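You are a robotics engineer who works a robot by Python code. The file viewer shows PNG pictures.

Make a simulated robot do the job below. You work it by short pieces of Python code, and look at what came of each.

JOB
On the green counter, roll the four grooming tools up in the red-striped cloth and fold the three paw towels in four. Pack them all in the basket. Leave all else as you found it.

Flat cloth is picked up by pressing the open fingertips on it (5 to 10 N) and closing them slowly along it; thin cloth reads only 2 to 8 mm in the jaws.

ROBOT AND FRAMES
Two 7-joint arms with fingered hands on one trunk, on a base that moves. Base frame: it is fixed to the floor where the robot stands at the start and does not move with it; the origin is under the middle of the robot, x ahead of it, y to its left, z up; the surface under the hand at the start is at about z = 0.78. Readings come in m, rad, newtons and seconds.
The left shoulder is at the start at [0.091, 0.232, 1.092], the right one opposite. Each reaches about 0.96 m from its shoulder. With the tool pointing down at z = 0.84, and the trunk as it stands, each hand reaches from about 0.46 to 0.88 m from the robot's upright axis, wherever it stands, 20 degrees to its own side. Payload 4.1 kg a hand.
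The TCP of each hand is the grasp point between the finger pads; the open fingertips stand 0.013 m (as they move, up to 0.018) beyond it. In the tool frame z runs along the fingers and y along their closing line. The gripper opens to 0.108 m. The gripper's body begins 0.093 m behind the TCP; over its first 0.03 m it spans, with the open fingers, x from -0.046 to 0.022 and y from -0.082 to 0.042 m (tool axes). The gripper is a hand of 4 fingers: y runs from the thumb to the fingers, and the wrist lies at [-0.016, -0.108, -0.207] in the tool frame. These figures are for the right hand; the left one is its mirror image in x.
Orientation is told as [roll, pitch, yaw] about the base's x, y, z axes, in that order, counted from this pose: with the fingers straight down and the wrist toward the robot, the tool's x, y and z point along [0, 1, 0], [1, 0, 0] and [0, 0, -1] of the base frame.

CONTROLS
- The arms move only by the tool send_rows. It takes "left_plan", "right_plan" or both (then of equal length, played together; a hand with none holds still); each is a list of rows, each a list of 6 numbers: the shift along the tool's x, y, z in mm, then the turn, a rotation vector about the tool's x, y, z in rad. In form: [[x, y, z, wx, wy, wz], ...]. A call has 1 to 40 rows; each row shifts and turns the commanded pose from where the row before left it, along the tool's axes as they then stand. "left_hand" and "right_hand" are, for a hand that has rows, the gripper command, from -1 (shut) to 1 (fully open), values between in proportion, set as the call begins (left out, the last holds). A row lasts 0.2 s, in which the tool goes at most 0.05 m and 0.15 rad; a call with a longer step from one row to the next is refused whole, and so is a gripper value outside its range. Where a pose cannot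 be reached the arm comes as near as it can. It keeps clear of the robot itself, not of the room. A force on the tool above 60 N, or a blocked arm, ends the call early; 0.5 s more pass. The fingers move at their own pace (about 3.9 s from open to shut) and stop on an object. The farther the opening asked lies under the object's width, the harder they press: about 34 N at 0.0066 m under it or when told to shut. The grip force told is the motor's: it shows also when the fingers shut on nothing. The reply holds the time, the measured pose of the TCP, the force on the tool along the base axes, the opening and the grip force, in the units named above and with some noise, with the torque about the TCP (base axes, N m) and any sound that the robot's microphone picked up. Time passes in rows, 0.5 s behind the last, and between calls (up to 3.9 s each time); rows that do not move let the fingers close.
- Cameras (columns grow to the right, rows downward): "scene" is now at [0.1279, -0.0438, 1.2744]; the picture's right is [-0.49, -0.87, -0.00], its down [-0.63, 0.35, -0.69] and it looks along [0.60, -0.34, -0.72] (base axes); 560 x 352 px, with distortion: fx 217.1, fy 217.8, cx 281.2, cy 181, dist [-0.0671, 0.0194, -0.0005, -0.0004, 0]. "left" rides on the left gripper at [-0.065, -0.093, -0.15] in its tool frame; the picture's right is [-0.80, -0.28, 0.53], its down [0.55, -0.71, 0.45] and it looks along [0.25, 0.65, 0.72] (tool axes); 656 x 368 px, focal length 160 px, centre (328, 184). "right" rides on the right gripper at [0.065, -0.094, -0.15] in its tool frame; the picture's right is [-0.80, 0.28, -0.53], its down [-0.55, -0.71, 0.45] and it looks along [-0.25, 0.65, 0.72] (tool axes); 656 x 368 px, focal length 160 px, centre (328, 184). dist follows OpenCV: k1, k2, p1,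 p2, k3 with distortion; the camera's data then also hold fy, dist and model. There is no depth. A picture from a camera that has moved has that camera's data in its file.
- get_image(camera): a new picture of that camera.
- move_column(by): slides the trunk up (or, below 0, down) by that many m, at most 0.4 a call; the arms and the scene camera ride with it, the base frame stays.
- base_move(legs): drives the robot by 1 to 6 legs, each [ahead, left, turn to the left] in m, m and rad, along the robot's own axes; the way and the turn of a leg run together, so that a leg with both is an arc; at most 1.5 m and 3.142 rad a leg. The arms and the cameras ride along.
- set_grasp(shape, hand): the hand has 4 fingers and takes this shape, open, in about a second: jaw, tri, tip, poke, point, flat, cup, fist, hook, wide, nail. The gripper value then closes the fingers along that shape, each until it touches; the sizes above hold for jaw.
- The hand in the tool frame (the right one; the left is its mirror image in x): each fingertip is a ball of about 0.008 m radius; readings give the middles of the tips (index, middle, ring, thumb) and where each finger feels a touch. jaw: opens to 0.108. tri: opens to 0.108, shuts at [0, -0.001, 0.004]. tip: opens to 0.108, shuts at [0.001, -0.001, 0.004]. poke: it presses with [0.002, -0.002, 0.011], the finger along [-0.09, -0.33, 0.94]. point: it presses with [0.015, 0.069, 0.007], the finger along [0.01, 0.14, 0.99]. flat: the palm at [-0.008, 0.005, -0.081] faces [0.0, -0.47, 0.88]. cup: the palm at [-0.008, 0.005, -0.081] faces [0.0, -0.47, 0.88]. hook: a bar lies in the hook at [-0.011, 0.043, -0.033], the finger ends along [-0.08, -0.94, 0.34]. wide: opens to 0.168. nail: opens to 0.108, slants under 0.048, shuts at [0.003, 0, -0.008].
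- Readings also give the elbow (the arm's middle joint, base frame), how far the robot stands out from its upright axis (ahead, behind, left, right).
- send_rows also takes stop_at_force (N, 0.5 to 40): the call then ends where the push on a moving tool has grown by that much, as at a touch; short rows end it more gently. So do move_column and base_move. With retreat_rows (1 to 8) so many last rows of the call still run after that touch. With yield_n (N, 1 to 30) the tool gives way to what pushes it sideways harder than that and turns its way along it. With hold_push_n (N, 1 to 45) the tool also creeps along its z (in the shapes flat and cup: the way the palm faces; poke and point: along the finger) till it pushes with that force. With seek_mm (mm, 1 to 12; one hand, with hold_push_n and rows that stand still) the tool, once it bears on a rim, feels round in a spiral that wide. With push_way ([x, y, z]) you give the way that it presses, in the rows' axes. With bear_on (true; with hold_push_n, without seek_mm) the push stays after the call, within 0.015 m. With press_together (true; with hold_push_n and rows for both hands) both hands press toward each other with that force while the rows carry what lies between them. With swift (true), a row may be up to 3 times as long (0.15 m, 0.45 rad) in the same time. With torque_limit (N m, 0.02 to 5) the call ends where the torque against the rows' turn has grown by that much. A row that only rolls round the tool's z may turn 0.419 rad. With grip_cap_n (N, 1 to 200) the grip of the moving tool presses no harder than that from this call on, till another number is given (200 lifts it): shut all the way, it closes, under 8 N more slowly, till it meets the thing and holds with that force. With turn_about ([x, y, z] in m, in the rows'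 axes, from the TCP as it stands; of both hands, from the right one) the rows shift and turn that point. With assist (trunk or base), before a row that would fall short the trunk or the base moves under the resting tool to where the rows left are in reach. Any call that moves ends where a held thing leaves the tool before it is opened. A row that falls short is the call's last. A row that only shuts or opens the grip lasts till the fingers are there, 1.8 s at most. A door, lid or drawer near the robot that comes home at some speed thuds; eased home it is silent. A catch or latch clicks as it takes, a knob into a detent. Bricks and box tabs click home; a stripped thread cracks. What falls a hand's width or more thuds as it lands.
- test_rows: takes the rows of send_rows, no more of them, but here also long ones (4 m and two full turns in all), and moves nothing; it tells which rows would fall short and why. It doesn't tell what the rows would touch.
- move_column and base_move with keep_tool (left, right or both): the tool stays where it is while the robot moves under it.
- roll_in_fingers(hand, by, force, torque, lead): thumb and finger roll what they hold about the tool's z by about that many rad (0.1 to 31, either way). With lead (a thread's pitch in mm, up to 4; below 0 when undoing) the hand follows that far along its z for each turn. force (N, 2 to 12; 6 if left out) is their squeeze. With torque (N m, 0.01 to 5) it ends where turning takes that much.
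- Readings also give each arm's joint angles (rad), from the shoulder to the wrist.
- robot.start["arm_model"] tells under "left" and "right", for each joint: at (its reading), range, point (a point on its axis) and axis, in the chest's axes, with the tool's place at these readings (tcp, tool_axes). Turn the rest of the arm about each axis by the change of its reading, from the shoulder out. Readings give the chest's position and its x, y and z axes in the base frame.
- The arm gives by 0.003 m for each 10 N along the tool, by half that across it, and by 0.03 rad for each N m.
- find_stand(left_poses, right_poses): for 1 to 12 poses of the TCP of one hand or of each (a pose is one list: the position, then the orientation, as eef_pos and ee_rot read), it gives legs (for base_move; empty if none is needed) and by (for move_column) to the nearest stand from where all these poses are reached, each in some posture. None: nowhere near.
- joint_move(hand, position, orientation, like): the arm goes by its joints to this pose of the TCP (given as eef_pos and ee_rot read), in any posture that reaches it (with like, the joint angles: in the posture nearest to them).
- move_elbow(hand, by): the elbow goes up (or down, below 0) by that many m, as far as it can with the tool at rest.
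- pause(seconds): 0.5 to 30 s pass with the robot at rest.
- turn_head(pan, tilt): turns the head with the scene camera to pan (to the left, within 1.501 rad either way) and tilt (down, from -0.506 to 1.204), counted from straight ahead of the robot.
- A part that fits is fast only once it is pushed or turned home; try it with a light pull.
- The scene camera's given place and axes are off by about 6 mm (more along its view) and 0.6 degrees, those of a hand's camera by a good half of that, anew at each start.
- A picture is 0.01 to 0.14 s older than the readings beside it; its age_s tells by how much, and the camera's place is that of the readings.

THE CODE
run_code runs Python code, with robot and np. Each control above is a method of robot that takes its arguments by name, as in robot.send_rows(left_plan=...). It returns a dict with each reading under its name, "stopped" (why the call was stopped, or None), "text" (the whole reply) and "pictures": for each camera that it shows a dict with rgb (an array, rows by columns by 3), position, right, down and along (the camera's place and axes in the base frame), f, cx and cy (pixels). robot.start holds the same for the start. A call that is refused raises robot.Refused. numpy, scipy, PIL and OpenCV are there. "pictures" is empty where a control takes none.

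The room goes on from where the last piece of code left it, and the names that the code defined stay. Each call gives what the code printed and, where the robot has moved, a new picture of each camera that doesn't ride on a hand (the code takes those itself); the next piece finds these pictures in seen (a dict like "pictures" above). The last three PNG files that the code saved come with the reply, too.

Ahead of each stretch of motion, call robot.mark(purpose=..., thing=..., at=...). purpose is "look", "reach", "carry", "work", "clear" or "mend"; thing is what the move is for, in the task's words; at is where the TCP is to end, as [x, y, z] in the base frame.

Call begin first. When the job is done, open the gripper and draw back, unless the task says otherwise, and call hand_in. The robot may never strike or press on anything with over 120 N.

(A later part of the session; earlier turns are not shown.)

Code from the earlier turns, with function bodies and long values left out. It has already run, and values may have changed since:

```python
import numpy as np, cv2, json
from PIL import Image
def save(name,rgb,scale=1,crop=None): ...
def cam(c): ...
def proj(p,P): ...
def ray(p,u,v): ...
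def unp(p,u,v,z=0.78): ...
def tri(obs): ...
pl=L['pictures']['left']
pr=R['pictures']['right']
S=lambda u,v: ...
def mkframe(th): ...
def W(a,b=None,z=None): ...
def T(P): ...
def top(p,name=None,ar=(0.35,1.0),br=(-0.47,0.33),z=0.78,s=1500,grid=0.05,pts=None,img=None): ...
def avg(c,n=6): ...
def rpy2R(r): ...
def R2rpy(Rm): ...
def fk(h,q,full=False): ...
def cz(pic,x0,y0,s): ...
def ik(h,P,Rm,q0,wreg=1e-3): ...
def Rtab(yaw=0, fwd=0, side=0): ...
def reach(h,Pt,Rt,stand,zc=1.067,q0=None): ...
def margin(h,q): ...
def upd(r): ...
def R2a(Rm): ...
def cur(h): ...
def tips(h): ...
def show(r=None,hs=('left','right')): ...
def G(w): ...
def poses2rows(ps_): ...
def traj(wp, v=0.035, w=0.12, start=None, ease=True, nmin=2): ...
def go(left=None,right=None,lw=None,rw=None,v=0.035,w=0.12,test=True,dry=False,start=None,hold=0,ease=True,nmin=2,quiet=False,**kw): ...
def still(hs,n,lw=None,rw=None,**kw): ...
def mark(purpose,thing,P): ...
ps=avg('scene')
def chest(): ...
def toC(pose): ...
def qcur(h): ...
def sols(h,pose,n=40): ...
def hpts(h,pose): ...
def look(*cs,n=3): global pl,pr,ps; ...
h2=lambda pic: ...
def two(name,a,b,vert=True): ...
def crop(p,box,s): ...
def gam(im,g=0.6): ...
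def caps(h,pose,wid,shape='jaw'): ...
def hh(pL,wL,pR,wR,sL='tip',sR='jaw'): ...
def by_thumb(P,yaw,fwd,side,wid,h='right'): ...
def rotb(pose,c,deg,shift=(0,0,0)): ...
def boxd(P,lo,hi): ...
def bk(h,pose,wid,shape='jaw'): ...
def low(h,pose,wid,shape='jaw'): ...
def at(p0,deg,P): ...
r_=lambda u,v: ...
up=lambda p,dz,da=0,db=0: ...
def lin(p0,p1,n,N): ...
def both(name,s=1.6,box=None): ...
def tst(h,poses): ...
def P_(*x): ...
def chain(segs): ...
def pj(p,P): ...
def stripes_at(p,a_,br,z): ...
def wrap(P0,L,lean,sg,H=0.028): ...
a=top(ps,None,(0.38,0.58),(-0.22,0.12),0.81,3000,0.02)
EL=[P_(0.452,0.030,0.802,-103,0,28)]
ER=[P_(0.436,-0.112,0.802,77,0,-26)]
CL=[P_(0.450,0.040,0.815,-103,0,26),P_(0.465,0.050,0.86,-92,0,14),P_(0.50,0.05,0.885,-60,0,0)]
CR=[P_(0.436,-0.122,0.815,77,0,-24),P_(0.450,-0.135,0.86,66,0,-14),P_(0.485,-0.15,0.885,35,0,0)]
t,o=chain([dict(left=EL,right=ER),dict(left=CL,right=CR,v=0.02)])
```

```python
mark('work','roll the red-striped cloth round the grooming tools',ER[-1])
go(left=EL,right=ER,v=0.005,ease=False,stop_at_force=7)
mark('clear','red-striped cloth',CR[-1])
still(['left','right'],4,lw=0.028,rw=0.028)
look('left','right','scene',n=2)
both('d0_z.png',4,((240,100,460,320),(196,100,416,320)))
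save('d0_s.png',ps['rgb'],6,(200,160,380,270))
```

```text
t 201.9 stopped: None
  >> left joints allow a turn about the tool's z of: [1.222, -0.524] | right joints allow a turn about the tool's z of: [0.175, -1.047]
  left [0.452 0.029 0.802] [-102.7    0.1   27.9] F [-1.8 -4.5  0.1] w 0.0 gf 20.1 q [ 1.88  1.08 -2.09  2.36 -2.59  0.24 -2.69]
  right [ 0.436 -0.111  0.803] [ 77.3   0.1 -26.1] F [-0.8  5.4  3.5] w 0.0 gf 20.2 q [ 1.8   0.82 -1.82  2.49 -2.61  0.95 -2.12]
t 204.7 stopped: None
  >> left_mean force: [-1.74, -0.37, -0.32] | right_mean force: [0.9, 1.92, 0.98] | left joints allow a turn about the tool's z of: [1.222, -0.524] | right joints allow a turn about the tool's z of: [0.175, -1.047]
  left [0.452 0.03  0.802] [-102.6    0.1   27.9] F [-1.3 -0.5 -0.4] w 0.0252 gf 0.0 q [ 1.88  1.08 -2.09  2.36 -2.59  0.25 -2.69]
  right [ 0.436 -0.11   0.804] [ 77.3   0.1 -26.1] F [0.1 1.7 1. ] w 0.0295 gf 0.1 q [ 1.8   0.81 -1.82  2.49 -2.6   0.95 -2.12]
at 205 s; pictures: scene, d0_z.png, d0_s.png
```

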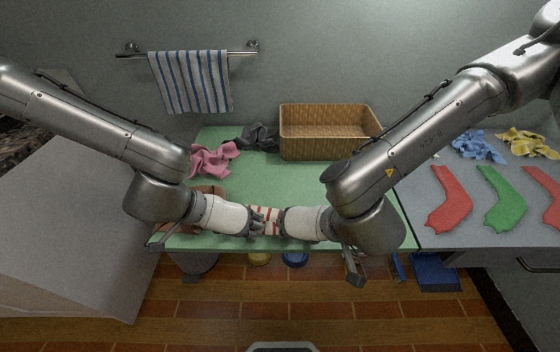

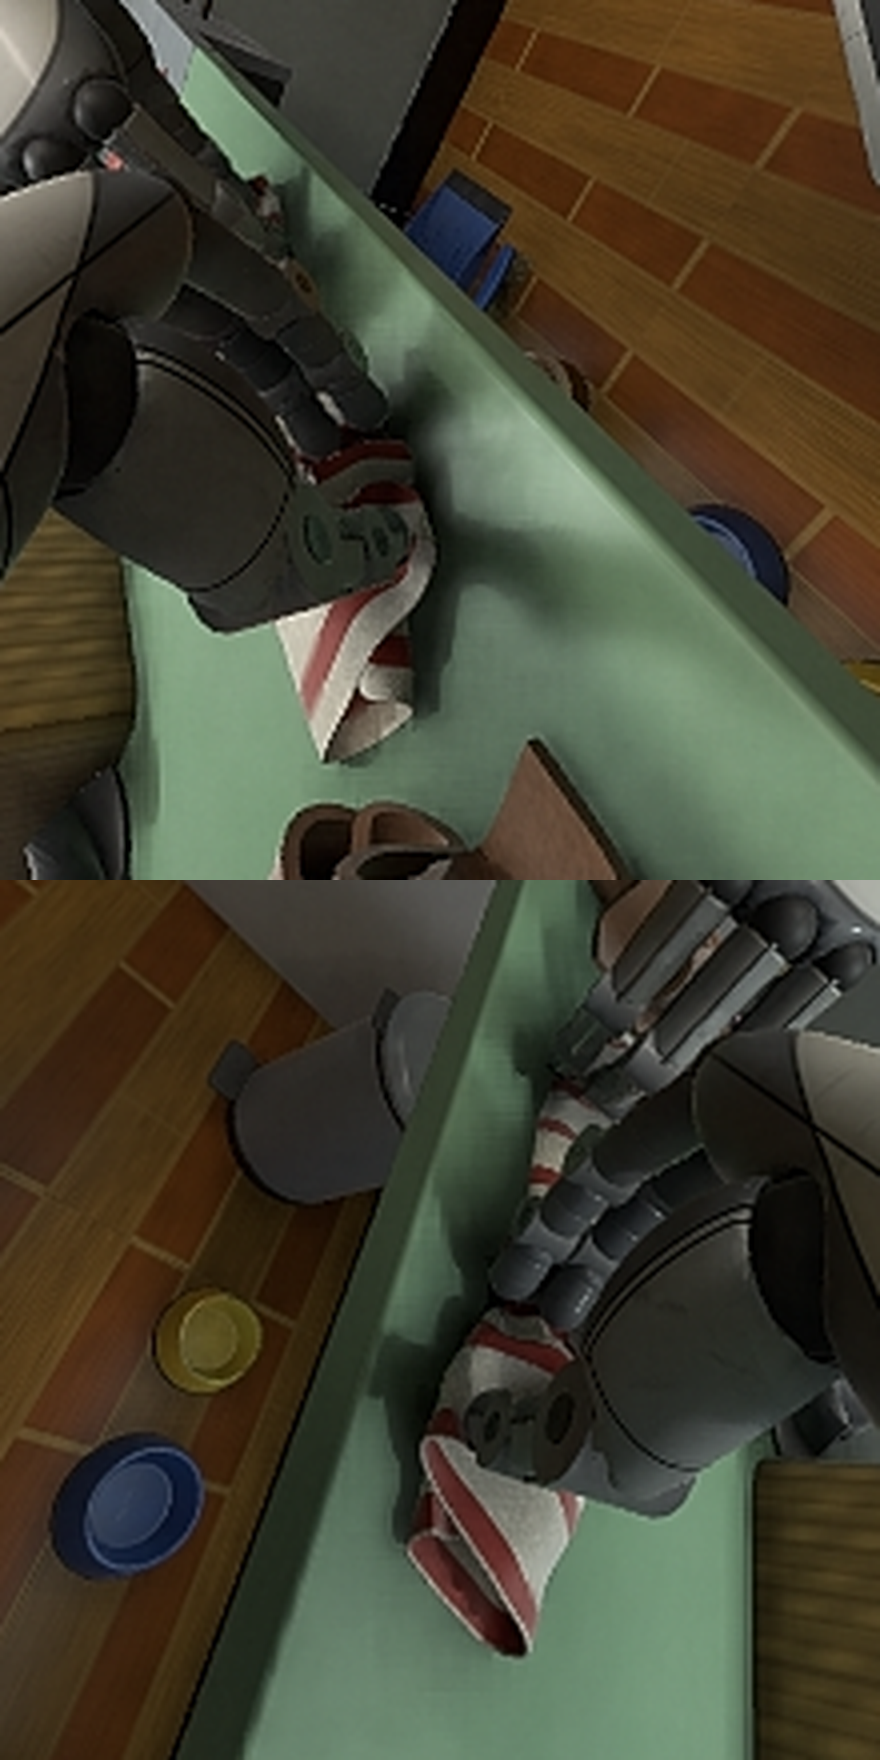

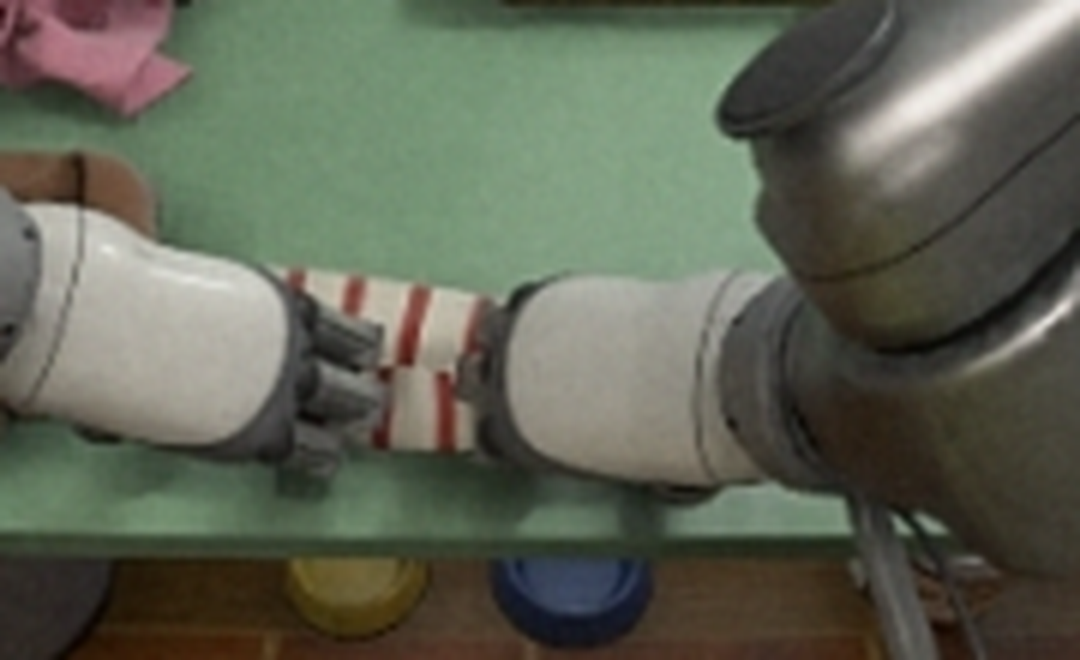

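```python
CL=[P_(0.448,0.034,0.818,-103,0,26),P_(0.462,0.045,0.86,-92,0,14),P_(0.495,0.05,0.88,-60,0,0)]
CR=[P_(0.435,-0.116,0.818,77,0,-24),P_(0.448,-0.13,0.86,66,0,-14),P_(0.475,-0.15,0.88,35,0,0)]
mark('clear','red-striped cloth',CR[-1])
go(left=CL,right=CR,v=0.02,w=0.135)
look('left','right','scene',n=3)
both('d1_z.png',3,((200,60,580,340),(76,60,456,340)))
save('d1_s.png',ps['rgb'],6,(200,160,380,270))
```

```text
t 207.2 stopped: None
  >> left joints allow a turn about the tool's z of: [1.396, -6.109] | right joints allow a turn about the tool's z of: [5.76, -0.349]
  left [0.495 0.049 0.879] [-59.9   0.1  -0.2] F [-1.2 -2.2 -0.6] w 0.0266 gf 0.0 q [ 2.41  0.84 -2.56  2.15 -2.26 -0.1  -1.88]
  right [ 0.476 -0.153  0.878] [35.  -0.4  0. ] F [0.1 0.7 1. ] w 0.0295 gf 0.1 q [ 1.98  1.08 -1.87  2.31 -2.04  0.75 -1.84]
at 207 s; pictures: scene, d1_z.png, d1_s.png
```

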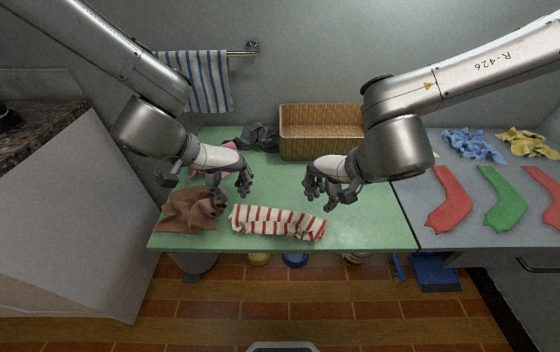

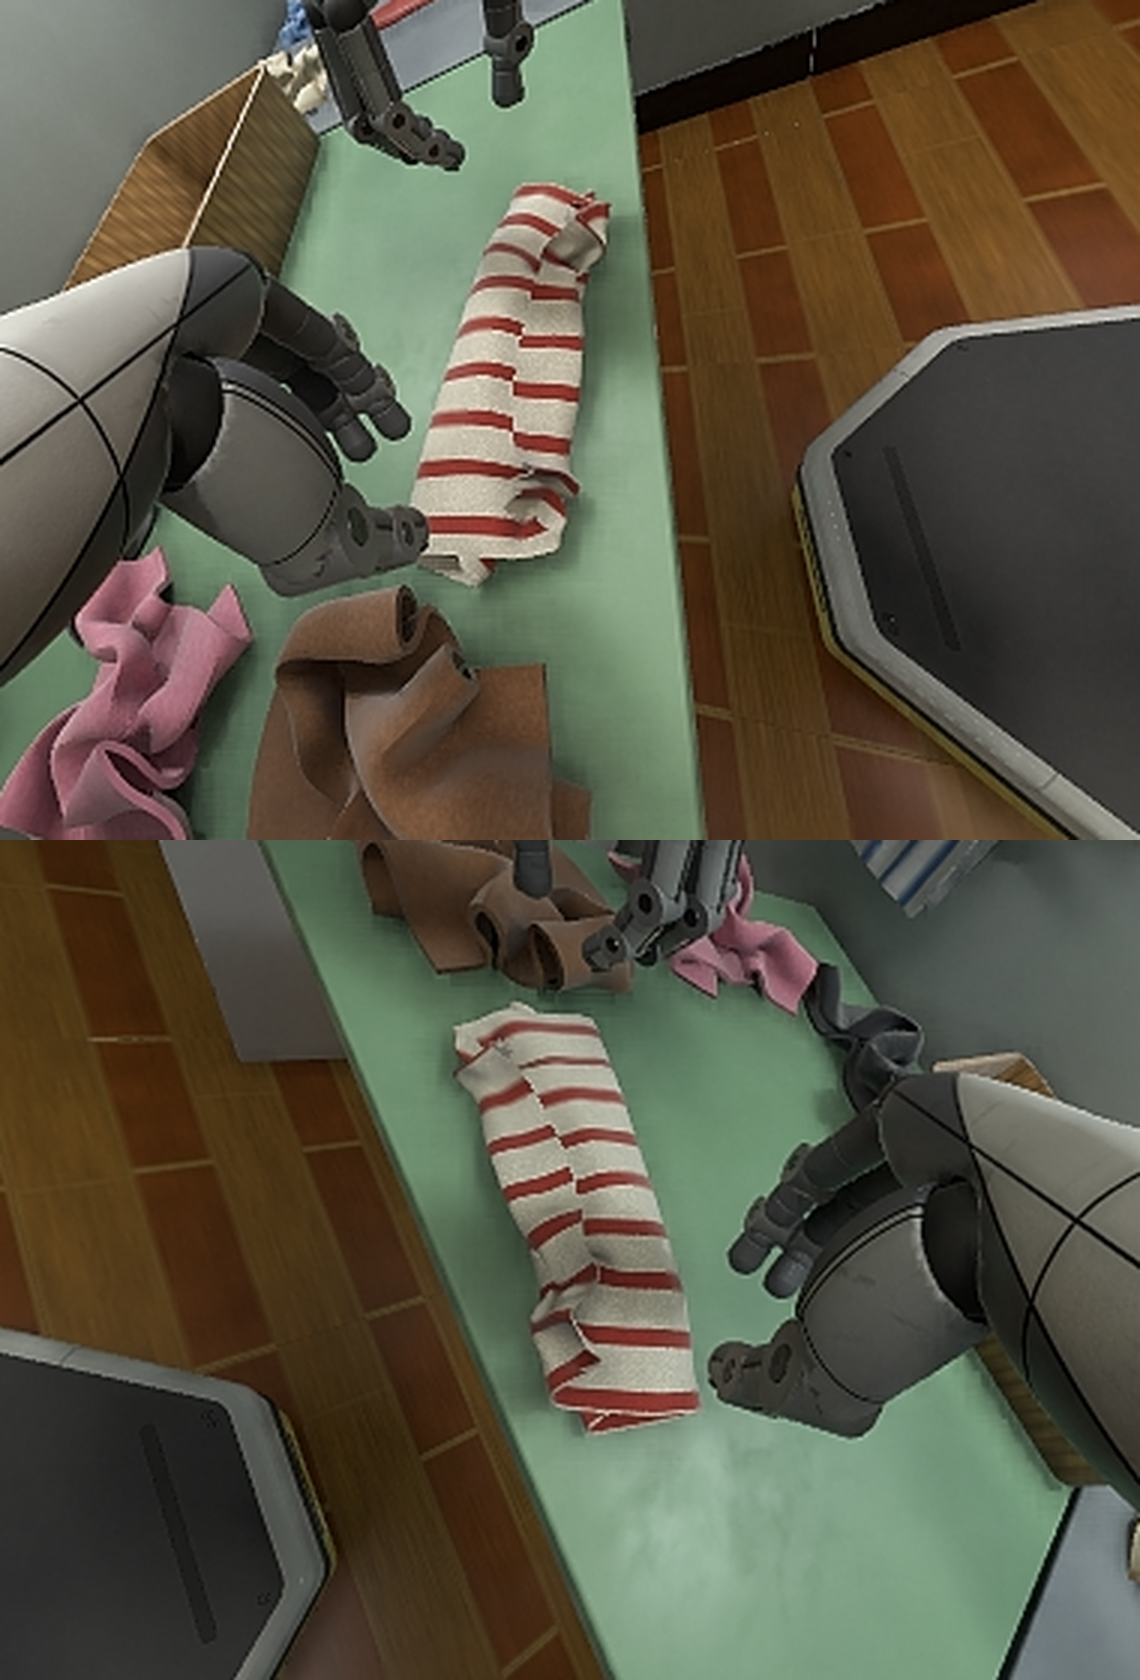

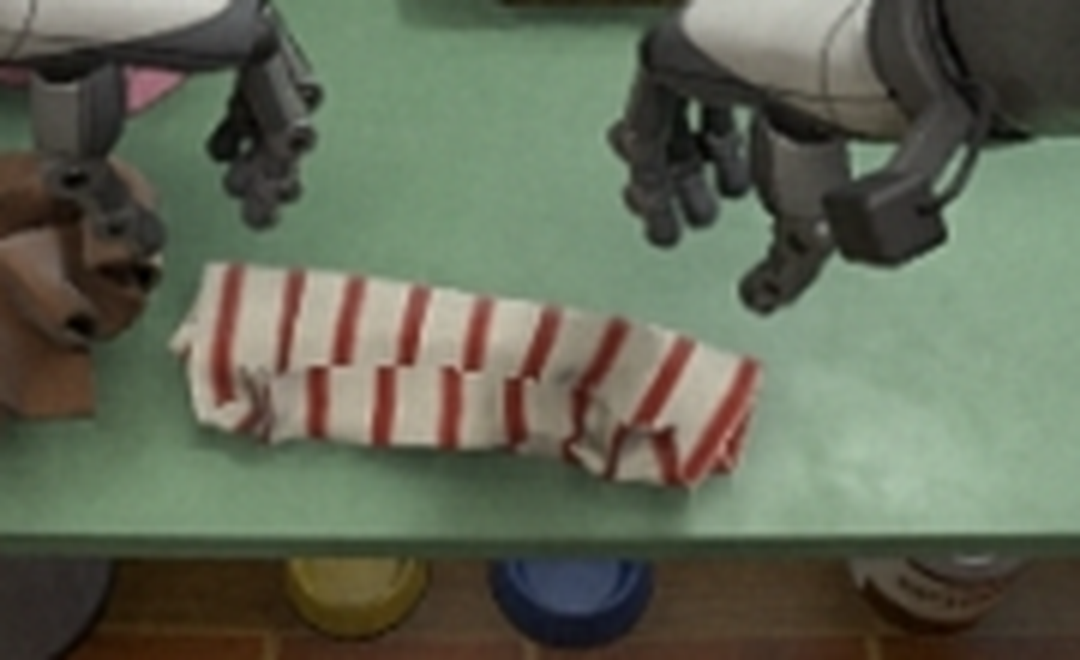

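```python
print(T(np.array(pl['position'])),T(np.array(pr['position'])),T(np.array(ps['position'])))
a=top(pl,None,(0.39,0.56),(-0.22,0.12),0.808,3600,0.02)
b=top(pr,None,(0.39,0.56),(-0.22,0.12),0.808,3600,0.02)
Image.fromarray(np.vstack([a,b])).save('d1_t.png')
def hprof(as_,bs_,p1,p2,zr=(0.775,0.835),hw=0.016):
    for a_ in as_:
        out=[]
        for b0 in bs_:
            best=None
            for z in np.arange(*zr,0.001):
                _,r1=stripes_at(p1,a_,(b0-hw,b0+hw),z); _,r2=stripes_at(p2,a_,(b0-hw,b0+hw),z)
                c=np.corrcoef(r1,r2)[0,1] if min(r1.std(),r2.std())>0.03 else 0
                if best is None or c>best[0]: best=(c,z)
            out.append('%.3f(%.2f)'%(best[1],best[0]))
        print('%.3f'%a_,' '.join(out))
hprof(np.arange(0.52,0.425,-0.005),(0.0,-0.03,-0.06,-0.09),pl,pr,(0.795,0.825))
```

```text
[0.392 0.097 1.029] [ 0.363 -0.152  1.03 ] [ 0.154 -0.069  1.276]
0.520 0.807(0.97) 0.798(0.00) 0.795(0.00) 0.795(0.00)
0.515 0.808(0.99) 0.806(0.97) 0.795(0.00) 0.795(0.00)
0.510 0.809(0.99) 0.807(0.98) 0.807(0.97) 0.795(0.00)
0.505 0.810(0.99) 0.809(0.99) 0.809(0.98) 0.806(0.99)
0.500 0.811(0.99) 0.811(0.99) 0.811(0.99) 0.808(0.99)
0.495 0.812(0.99) 0.812(0.98) 0.813(1.00) 0.811(0.99)
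0.490 0.812(0.99) 0.813(0.99) 0.814(0.99) 0.813(0.99)
0.485 0.811(0.98) 0.813(0.99) 0.814(0.99) 0.814(0.98)
0.480 0.809(0.99) 0.811(0.98) 0.813(0.98) 0.814(0.98)
0.475 0.806(0.99) 0.808(0.97) 0.811(0.97) 0.814(0.90)
0.470 0.806(0.91) 0.805(0.91) 0.809(0.51) 0.814(0.87)
0.465 0.802(0.98) 0.805(0.89) 0.807(0.92) 0.814(0.53)
0.460 0.800(0.97) 0.803(0.88) 0.804(0.35) 0.824(0.64)
0.455 0.798(0.91) 0.802(0.88) 0.812(0.34) 0.811(0.79)
0.450 0.823(0.98) 0.801(0.94) 0.809(0.51) 0.804(0.57)
0.445 0.821(0.98) 0.824(0.99) 0.806(0.68) 0.802(0.18)
0.440 0.818(0.96) 0.823(0.99) 0.802(0.83) 0.823(0.80)
0.435 0.795(0.00) 0.821(0.92) 0.811(0.21) 0.795(0.66)
0.430 0.795(0.00) 0.795(0.00) 0.795(0.00) 0.795(1.00)
0.425 0.795(0.00) 0.795(0.00) 0.795(0.00) 0.824(0.70)
at 207 s; pictures: d1_t.png
```

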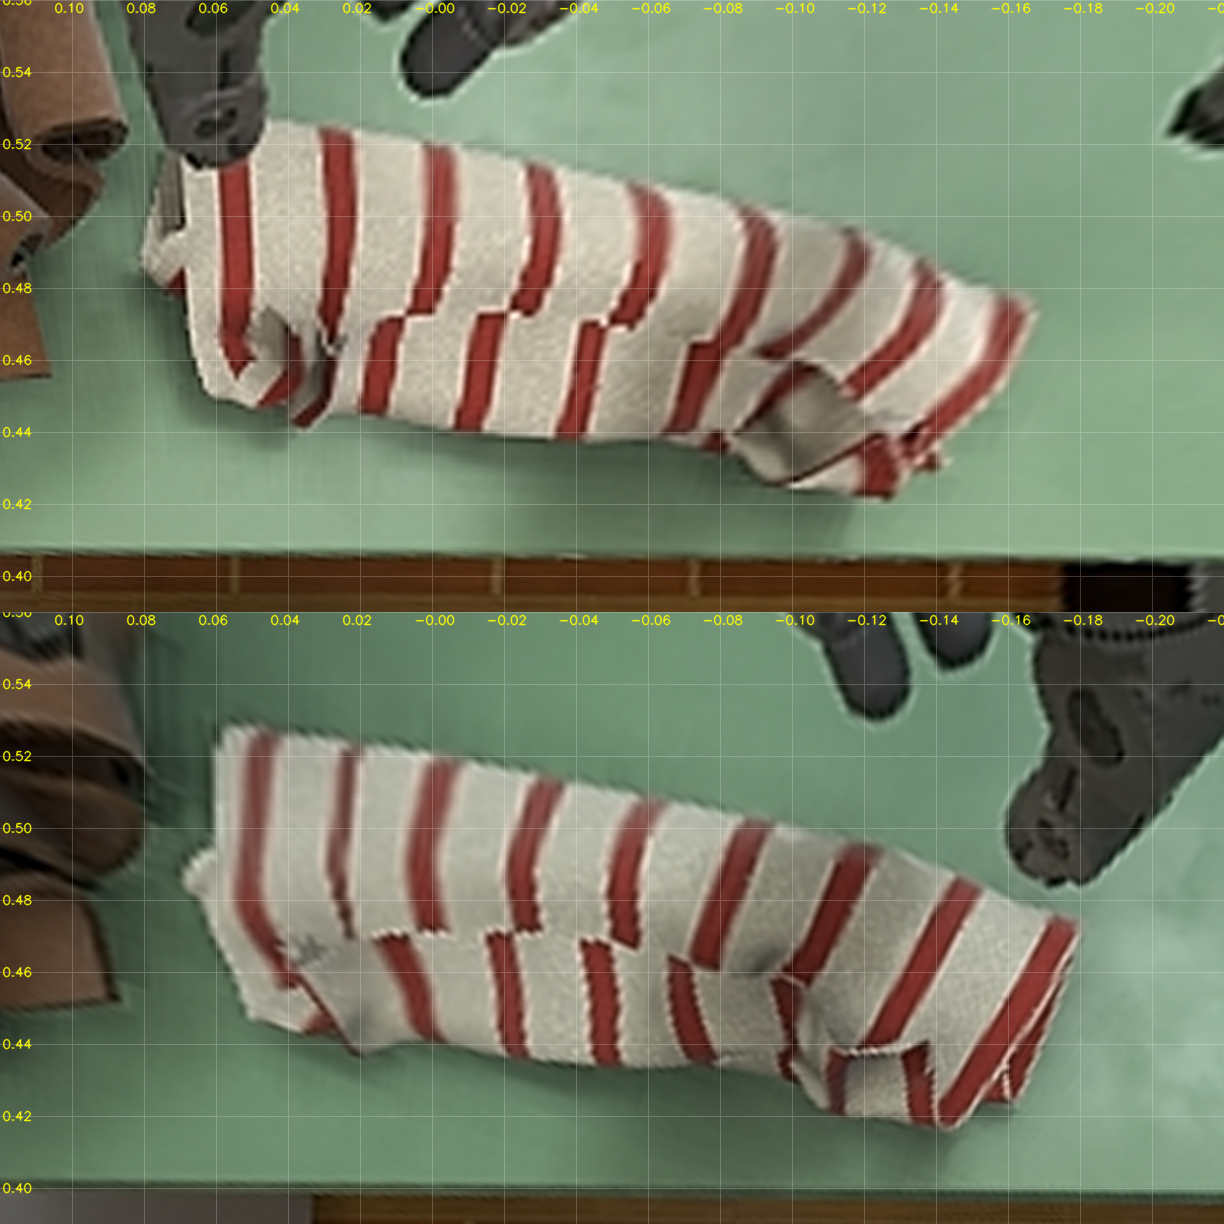

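```python
wd=0.092; yw=-11
def tp(a_,z): return by_thumb((a_,-0.042+(0.47-a_)*np.tan(np.radians(11)),z),yw,0,0,wd)
R_=[P_(0.515,-0.10,0.865,10,0,0),tp(0.490,0.834),tp(0.486,0.822)]
L_=[P_(0.505,0.10,0.89,-60,0,0),P_(0.51,0.135,0.895,-62,0,0),P_(0.51,0.14,0.895,-62,0,0)]
S_=[tp(0.474,0.819),tp(0.460,0.811),tp(0.448,0.802),tp(0.437,0.7955),tp(0.420,0.7940)]
t,o=chain([dict(left=L_,right=R_,v=0.02),dict(right=S_,v=0.01)]); print(t)
print([hh(a,0.03,b,wd,'jaw','jaw')[0].item() for a,b in zip(o[0]['left'],o[0]['right'])],hh(L_[-1],0.03,S_[-1],wd,'jaw','jaw'))
mark('reach','roll of red-striped cloth',R_[-1])
go(left=L_,right=R_,v=[0.016,0.014,0.006],rw=wd)
print(tips('right'))
look('left','right',n=2)
both('d2_z.png',3,((200,60,580,340),(76,60,456,340)))
```

```text
16 left hand would fall short: row 4, 5, 6, 7, 8 (row 4: joint 3, 5 at its end (1 is at the shoulder); short by 0.014 m and 0.0 rad; another posture of the arm reaches the last pose; with assist the robot looks for a place from which the rows are in reach)
[0.0984, 0.1074, 0.1167, 0.1212, 0.1224, 0.1002, 0.0741, 0.0604, 0.0657] (np.float64(0.1095), np.int64(3), np.int64(17))
13 rows: left hand would fall short: row 5, 6, 7, 8, 9, 10 (row 5: joint 3, 5 at its end (1 is at the shoulder); short by 0.01 m and 0.0 rad; another posture of the arm reaches the last pose; with assist the robot looks for a place from which the rows are in reach)
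left fingertips at the last pose, as now bent (base frame): [[0.517, -0.097, 0.892], [0.535, -0.095, 0.892], [0.553, -0.094, 0.896], [0.523, -0.052, 0.893]]
right fingertips at the last pose, as now bent (base frame): [[0.495, -0.269, 0.821], [0.484, -0.285, 0.821], [0.475, -0.3, 0.825], [0.453, -0.252, 0.822]]
Traceback (most recent call last):
  File "code97", line 9, in <module>
    go(left=L_,right=R_,v=[0.016,0.014,0.006],rw=wd)
    ~~^^^^^^^^^^^^^^^^^^^^^^^^^^^^^^^^^^^^^^^^^^^^^^
  File "code7", line 64, in go
    if not ok and test!='warn': raise Exception('not in reach')
                                ^^^^^^^^^^^^^^^^^^^^^^^^^^^^^^^
Exception: not in reach
at 207 s; pictures: scene
```

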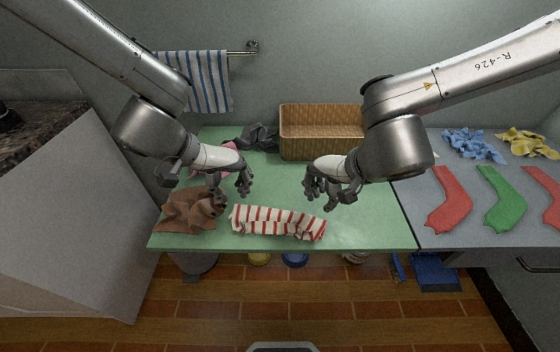

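```python
for y1,y2,y3 in((-40,-25,-22),(-35,-10,-8),(-45,-35,-35)):
    L_=[P_(0.505,0.08,0.885,y1,0,0),P_(0.52,0.135,0.895,y2,0,0),P_(0.52,0.14,0.895,y3,0,0)]
    t,o=chain([dict(left=L_,right=R_,v=0.016),dict(right=S_,v=0.01)]); print(t)
    print([hh(a,0.03,b,wd,'jaw','jaw')[0].item() for a,b in zip(o[0]['left'],o[0]['right'])],hh(L_[-1],0.03,S_[-1],wd,'jaw','jaw'))
```

```text
17 every row is in reach
[0.0984, 0.0988, 0.1022, 0.1065, 0.1079, 0.0938, 0.0794, 0.0735, 0.0743, 0.0771] (np.float64(0.0794), np.int64(17), np.int64(17))
17 every row is in reach
[0.0984, 0.0989, 0.1024, 0.1072, 0.1047, 0.0808, 0.0601, 0.0494, 0.0491, 0.0551] (np.float64(0.0675), np.int64(17), np.int64(17))
17 left hand would fall short: row 5, 6, 7, 8, 9 (row 5: joint 3 at its end (1 is at the shoulder); short by 0.008 m and 0.035 rad; another posture of the arm reaches the last pose; with assist the robot looks for a place from which the rows are in reach)
[0.0984, 0.0987, 0.102, 0.1059, 0.1064, 0.1045, 0.0908, 0.0807, 0.0776, 0.0838] (np.float64(0.0965), np.int64(17), np.int64(17))
at 207 s; pictures: scene
```

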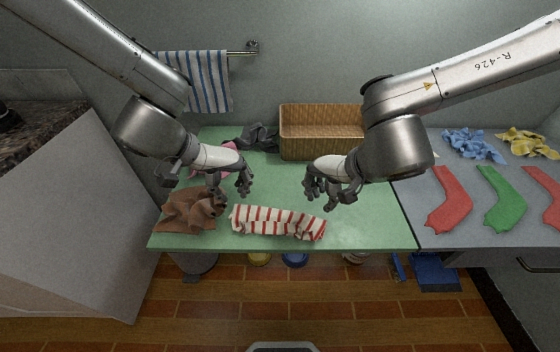

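```python
L_=[P_(0.505,0.08,0.885,-40,0,0),P_(0.52,0.135,0.895,-25,0,0),P_(0.52,0.14,0.895,-22,0,0)]
mark('reach','roll of red-striped cloth',R_[-1])
go(left=L_,right=R_,v=[0.016,0.014,0.006],rw=wd)
print(tips('right'))
look('left','right',n=2)
both('d2_z.png',3,((260,100,640,368),(76,100,456,368)))
```

```text
t 210.7 stopped: None
  >> left joints allow a turn about the tool's z of: [0.0, -1.571] | right joints allow a turn about the tool's z of: [5.061, -1.047]
  left [0.521 0.14  0.896] [-22.4  -0.   -0.1] F [-2.2 -1.6 -0.9] w 0.0266 gf 0.1 q [ 2.34  1.22 -2.46  2.21 -1.94  0.44 -1.94]
  right [ 0.539 -0.055  0.825] [-11.3   0.3  -0. ] F [ 1.2 -0.1  0.7] w 0.0936 gf 0.2 q [ 1.9   0.53 -1.77  1.93 -1.98  1.32 -1.04]
[[ 0.593 -0.056  0.821]
 [ 0.59  -0.075  0.821]
 [ 0.586 -0.093  0.825]
 [ 0.484 -0.051  0.821]]
at 211 s; pictures: scene, d2_z.png
```

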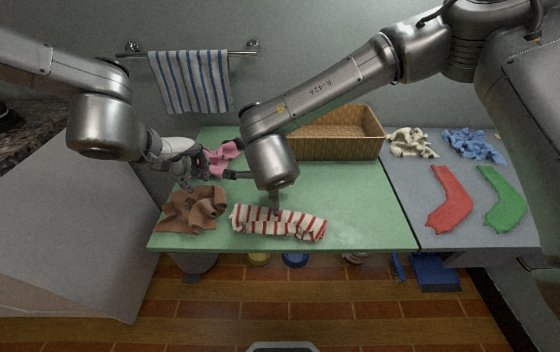

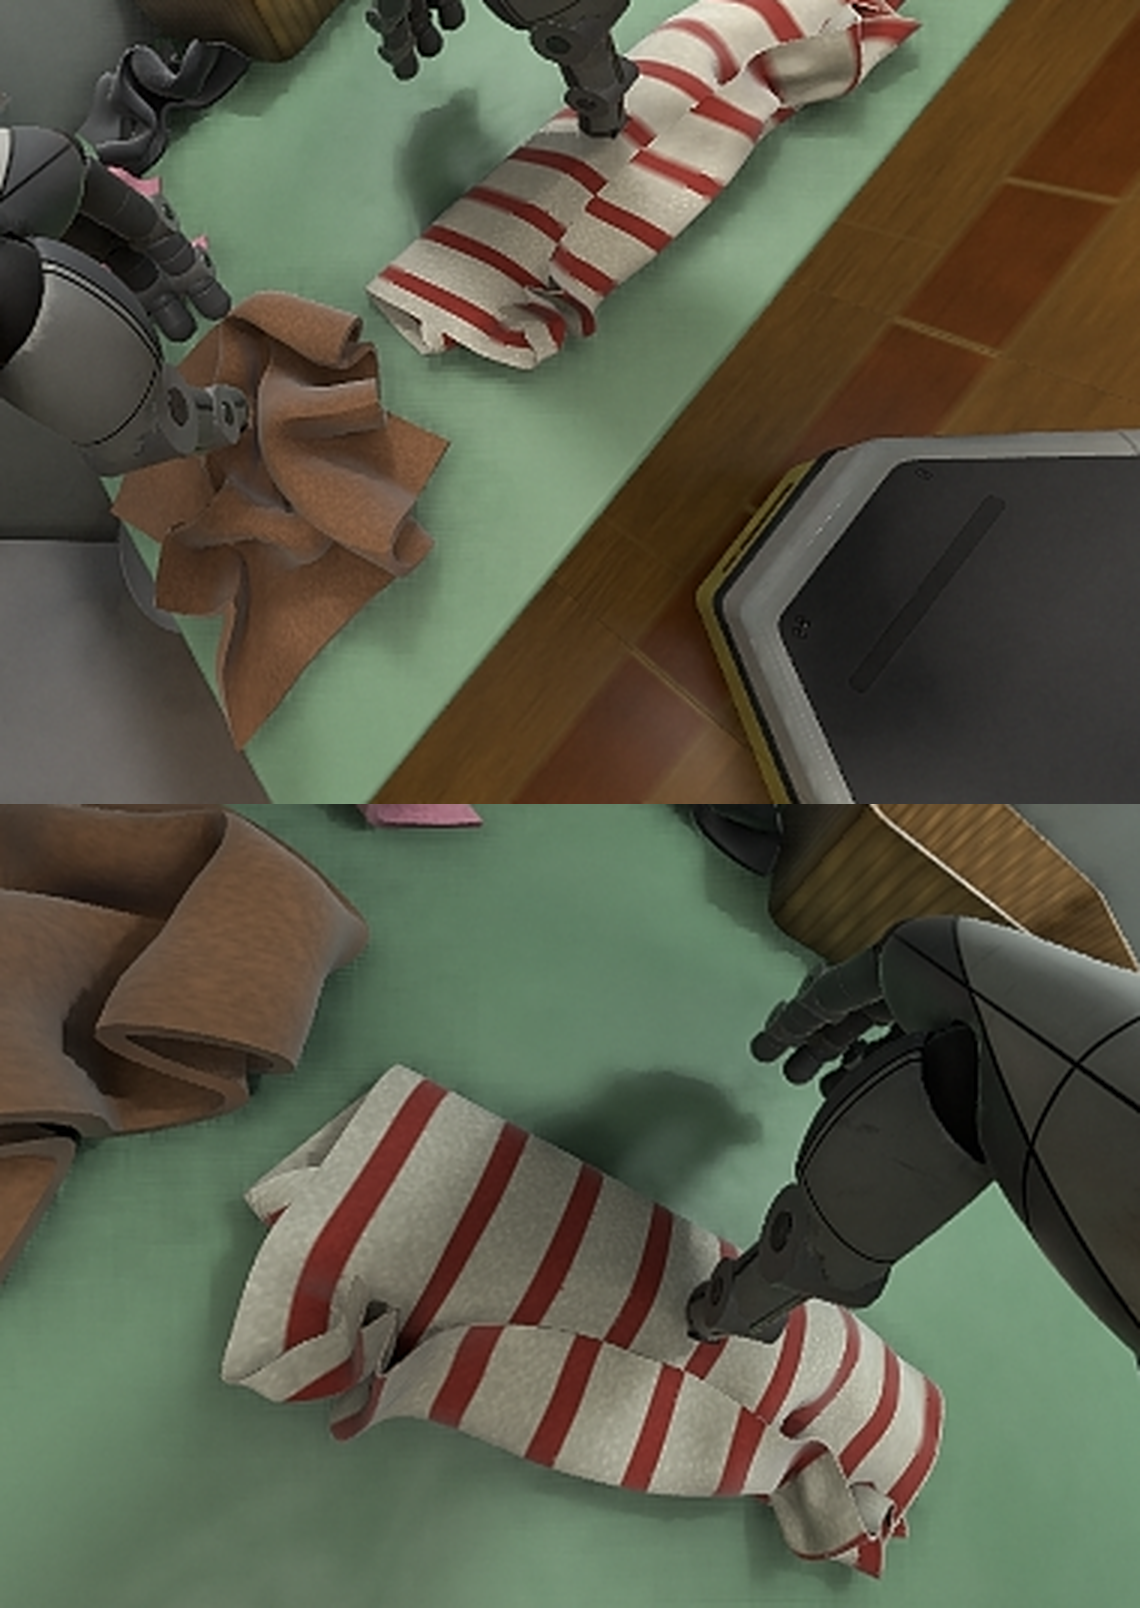

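```python
PB1=pl
mark('work','smooth the end of the red-striped cloth round the roll',S_[-1])
go(right=S_,v=0.009,stop_at_force=8)
print(tips('right'))
look('left','right','scene',n=2)
both('d3_z.png',3,((300,60,656,328),(76,100,456,368)))
save('d3_s.png',ps['rgb'],6,(200,160,380,270))
```

```text
t 214.2 stopped: None
  >> right joints allow a turn about the tool's z of: [5.061, -2.967]
  right [ 0.473 -0.042  0.798] [-10.8  -0.2  -0.1] F [-0.1  0.2  0.7] w 0.0936 gf 0.0 q [ 1.88  0.42 -1.75  2.05 -2.01  1.42 -0.84]
[[ 0.527 -0.043  0.793]
 [ 0.524 -0.062  0.794]
 [ 0.52  -0.08   0.797]
 [ 0.418 -0.039  0.794]]
at 214 s; pictures: scene, d3_z.png, d3_s.png
```

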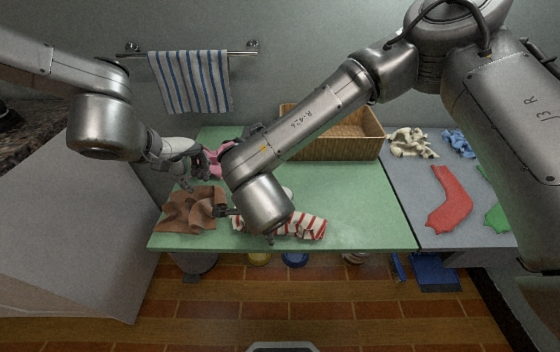

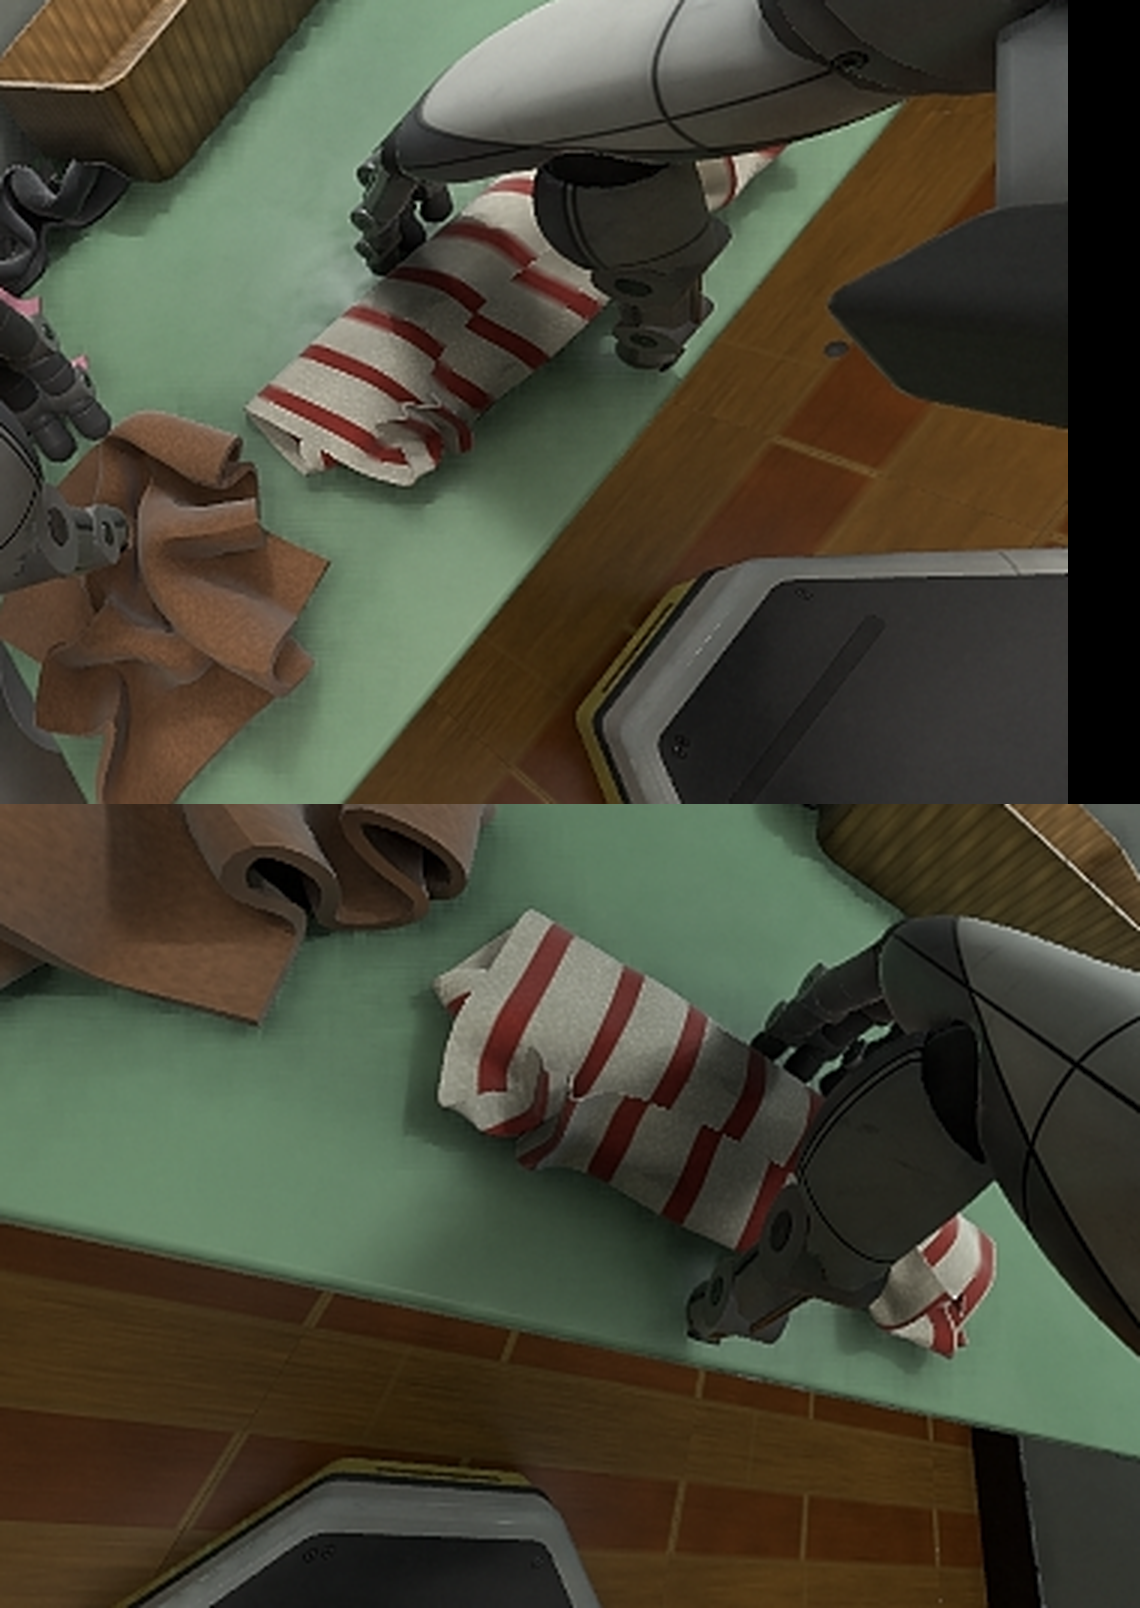

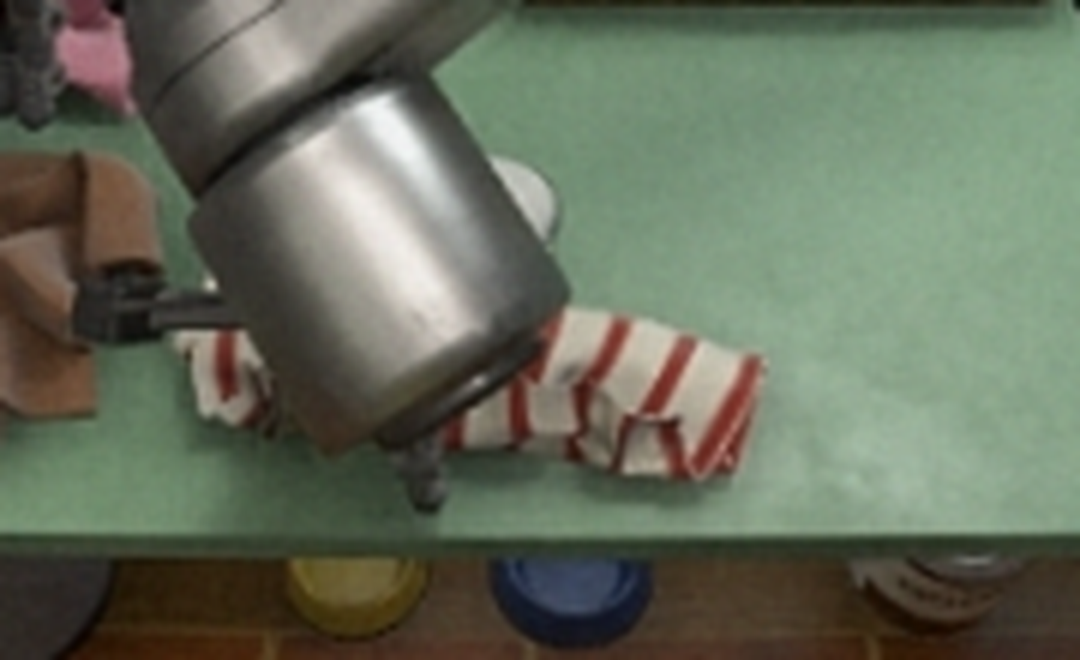

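```python
look('left','right','scene',n=6)
print(T(np.array(pl['position'])),T(np.array(pr['position'])),T(np.array(PB1['position'])))
def zoom(p,P,hw,s,g=0.8):
    u_,v_=pj(p,np.array(P,float)); x0,y0=int(u_-hw),int(v_-hw)
    im=gam(crop(p,(x0,y0,x0+2*hw,y0+2*hw),s),g)
    from PIL import ImageDraw
    d=ImageDraw.Draw(im)
    for x in range((x0//10+1)*10,x0+2*hw,10): d.line([((x-x0+.5)*s,0),((x-x0+.5)*s,6)],fill=(255,255,0)); d.text(((x-x0)*s-6,8),str(x),fill=(255,255,0))
    for y in range((y0//10+1)*10,y0+2*hw,10): d.line([(0,(y-y0+.5)*s),(6,(y-y0+.5)*s)],fill=(255,255,0)); d.text((8,(y-y0)*s),str(y),fill=(255,255,0))
    return im
def grid(name,ims,nc):
    w_=max(i.width for i in ims);h_=max(i.height for i in ims);nr=-(-len(ims)//nc)
    im=Image.new('RGB',(w_*nc,h_*nr))
    for k,i in enumerate(ims): im.paste(i,((k%nc)*w_,(k//nc)*h_))
    im.save(name)
grid('d4_z.png',[zoom(pl,(0.46,0.035,0.805),32,11),zoom(pr,(0.46,0.035,0.805),39,9),zoom(PB1,(0.445,-0.11,0.81),32,11),zoom(pr,(0.445,-0.11,0.81),32,11)],2)
```

```text
[0.409 0.115 1.046] [0.394 0.041 0.949] [0.409 0.115 1.046]
at 214 s; pictures: d4_z.png
```

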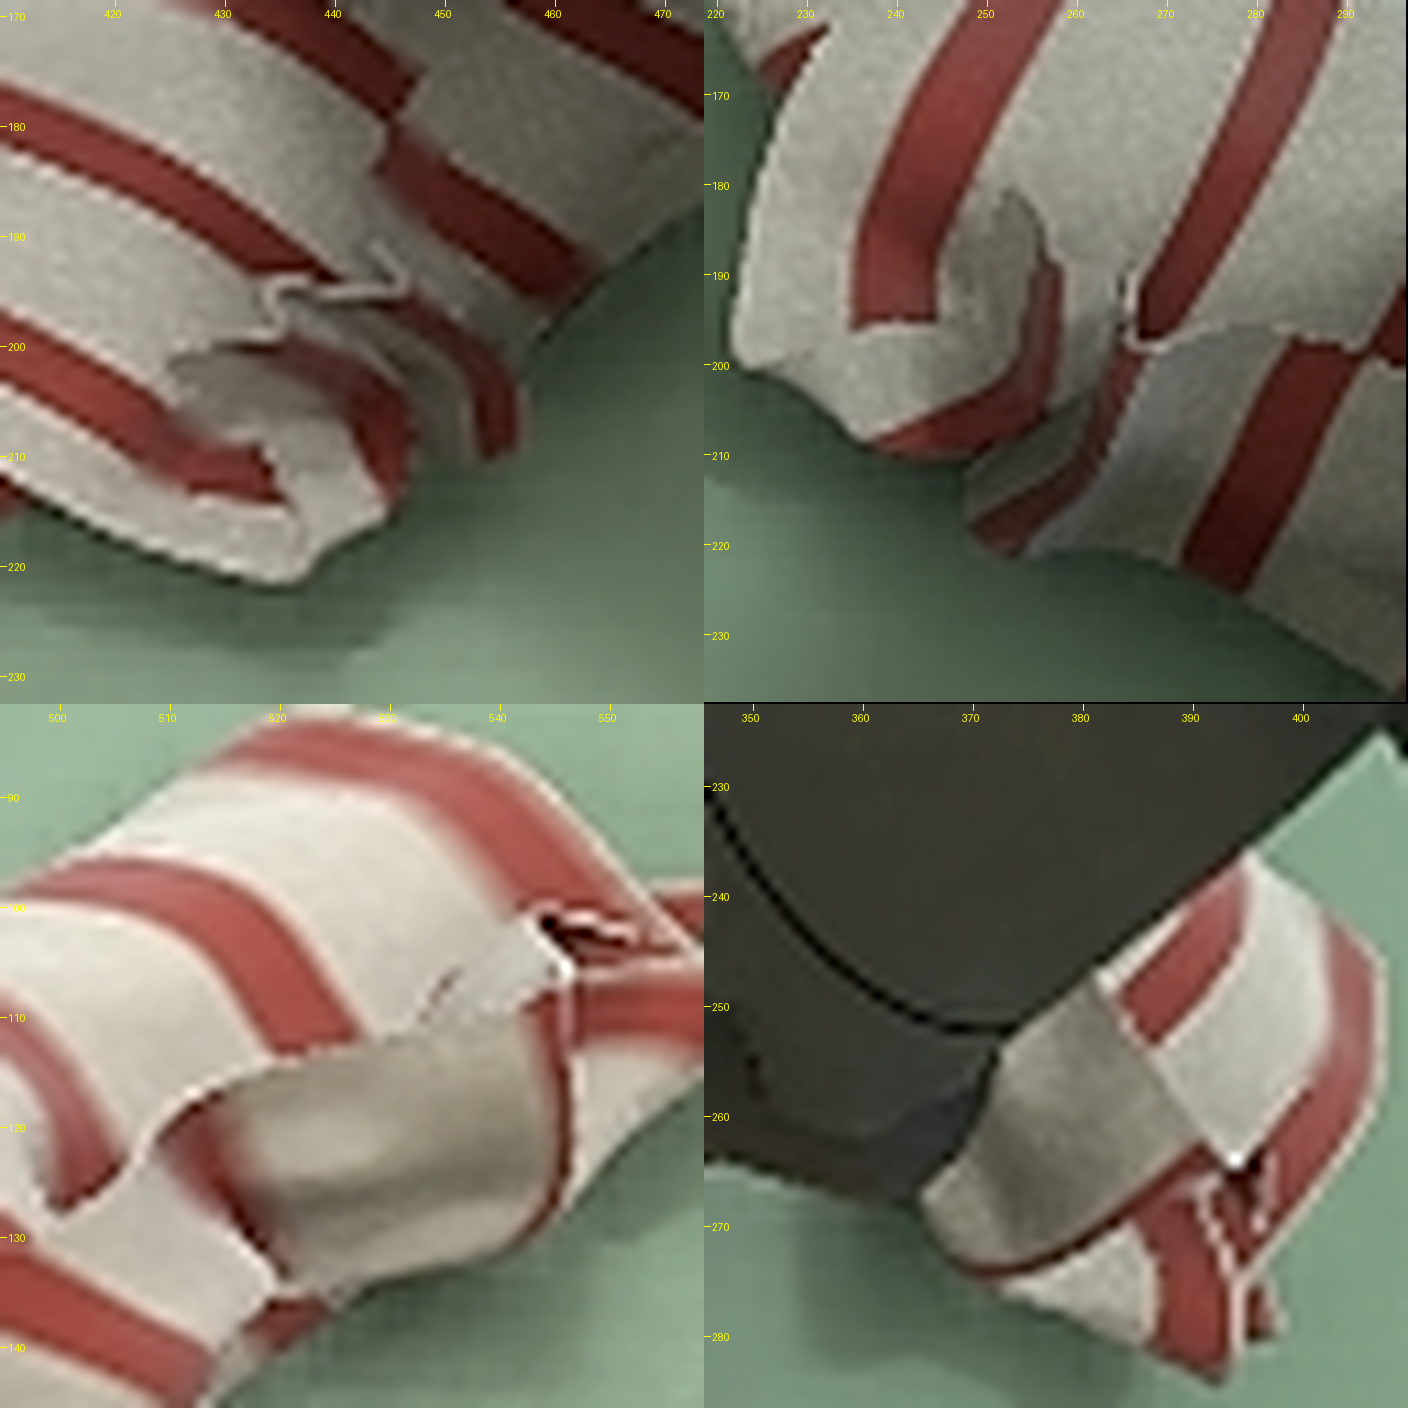

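```python
def bt(h,P,yaw,fwd,side,wid):
    x=-0.005 if h=='right' else 0.005
    return np.r_[np.array(P)-Rtab(yaw,fwd,side)@np.array([x,-(wid/2+0.008),0.003]),yaw,fwd,side]
wd=0.092
La=bt('left',(0.465,0.010,0.818),-11,5,-16,wd); Ra=bt('right',(0.455,-0.088,0.820),-11,5,16,wd)
cr=cur('right')
L_=[P_(0.52,0.12,0.89,-18,0,-3),P_(0.52,0.05,0.865,-12,3,-12),up(La,0.014),La]
R_=[up(cr,0.028,0.001),P_(0.495,-0.08,0.845,-11,4,11),up(Ra,0.012),Ra]
Le=bt('left',(0.418,0.030,0.792),-11,5,-16,wd); Re=bt('right',(0.408,-0.095,0.792),-11,5,16,wd)
t,o=chain([dict(left=L_,right=R_,v=0.014),dict(left=[Le],right=[Re],v=0.01)]); print(t)
print([hh(a,wd,b,wd,'jaw','jaw')[0].item() for k in o for a,b in zip(k['left'],k['right'])])
print(La,Ra,low('left',Le,wd),low('right',Re,wd))
```

```text
19 every row is in reach
[0.0795, 0.0607, 0.0452, 0.0357, 0.0306, 0.0294, 0.0309, 0.0321, 0.0297, 0.0244, 0.0184, 0.0137, 0.0122, 0.0124, 0.0124, 0.0168, 0.0213, 0.0257, 0.0302, 0.0346, 0.0391]
[  0.517  -0.004   0.827 -11.      5.    -16.   ] [  0.508  -0.094   0.829 -11.      5.     16.   ] 0.7844 0.7844
at 214 s; pictures: scene
```

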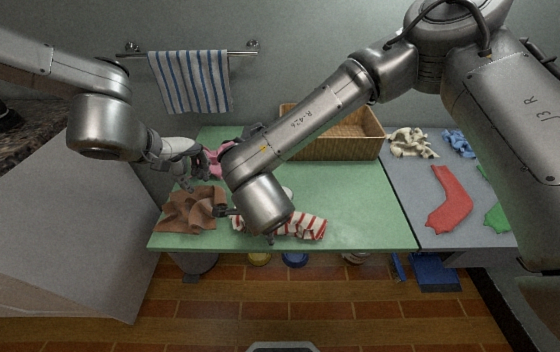

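```python
mark('mend','end strip of the red-striped cloth (folded back)',Ra)
go(left=L_,right=R_,v=[0.014,0.016,0.016,0.006],lw=wd)
still(['left','right'],4,hold_push_n=3)
print(tips('left')[3],tips('right')[3])
look('left','right','scene',n=2)
both('d5_z.png',3,((200,130,600,368),(56,130,456,368)))
```

```text
t 217.6 stopped: None
  >> left joints allow a turn about the tool's z of: [2.793, -6.283] | right joints allow a turn about the tool's z of: [4.712, -3.316]
  left [ 0.517 -0.004  0.827] [-11.1   5.  -15.6] F [-0.6 -0.7  0. ] w 0.0929 gf 0.1 q [ 1.81  0.98 -1.85  2.3  -2.46  0.88 -1.11]
  right [ 0.508 -0.096  0.828] [-11.3   4.9  15.8] F [0.  1.  0.5] w 0.0936 gf 0.0 q [ 1.84  0.71 -1.77  2.28 -2.32  1.33 -0.68]
t 218.8 stopped: None
  >> left_mean force: [-0.34, -0.29, -0.19] | right_mean force: [0.31, 0.87, 0.26] | left joints allow a turn about the tool's z of: [2.793, -6.283] | right joints allow a turn about the tool's z of: [4.712, -3.316]
  left [ 0.517 -0.005  0.823] [-11.    5.  -15.5] F [ 0.3 -0.7  0. ] w 0.0929 gf 0.1 q [ 1.79  0.97 -1.84  2.3  -2.47  0.88 -1.11]
  right [ 0.509 -0.095  0.826] [-11.3   4.9  15.8] F [-0.4  0.9  0.3] w 0.0936 gf 0.0 q [ 1.83  0.7  -1.77  2.28 -2.33  1.33 -0.68]
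[0.467 0.011 0.814] [ 0.455 -0.09   0.816]
at 219 s; pictures: scene, d5_z.png
```

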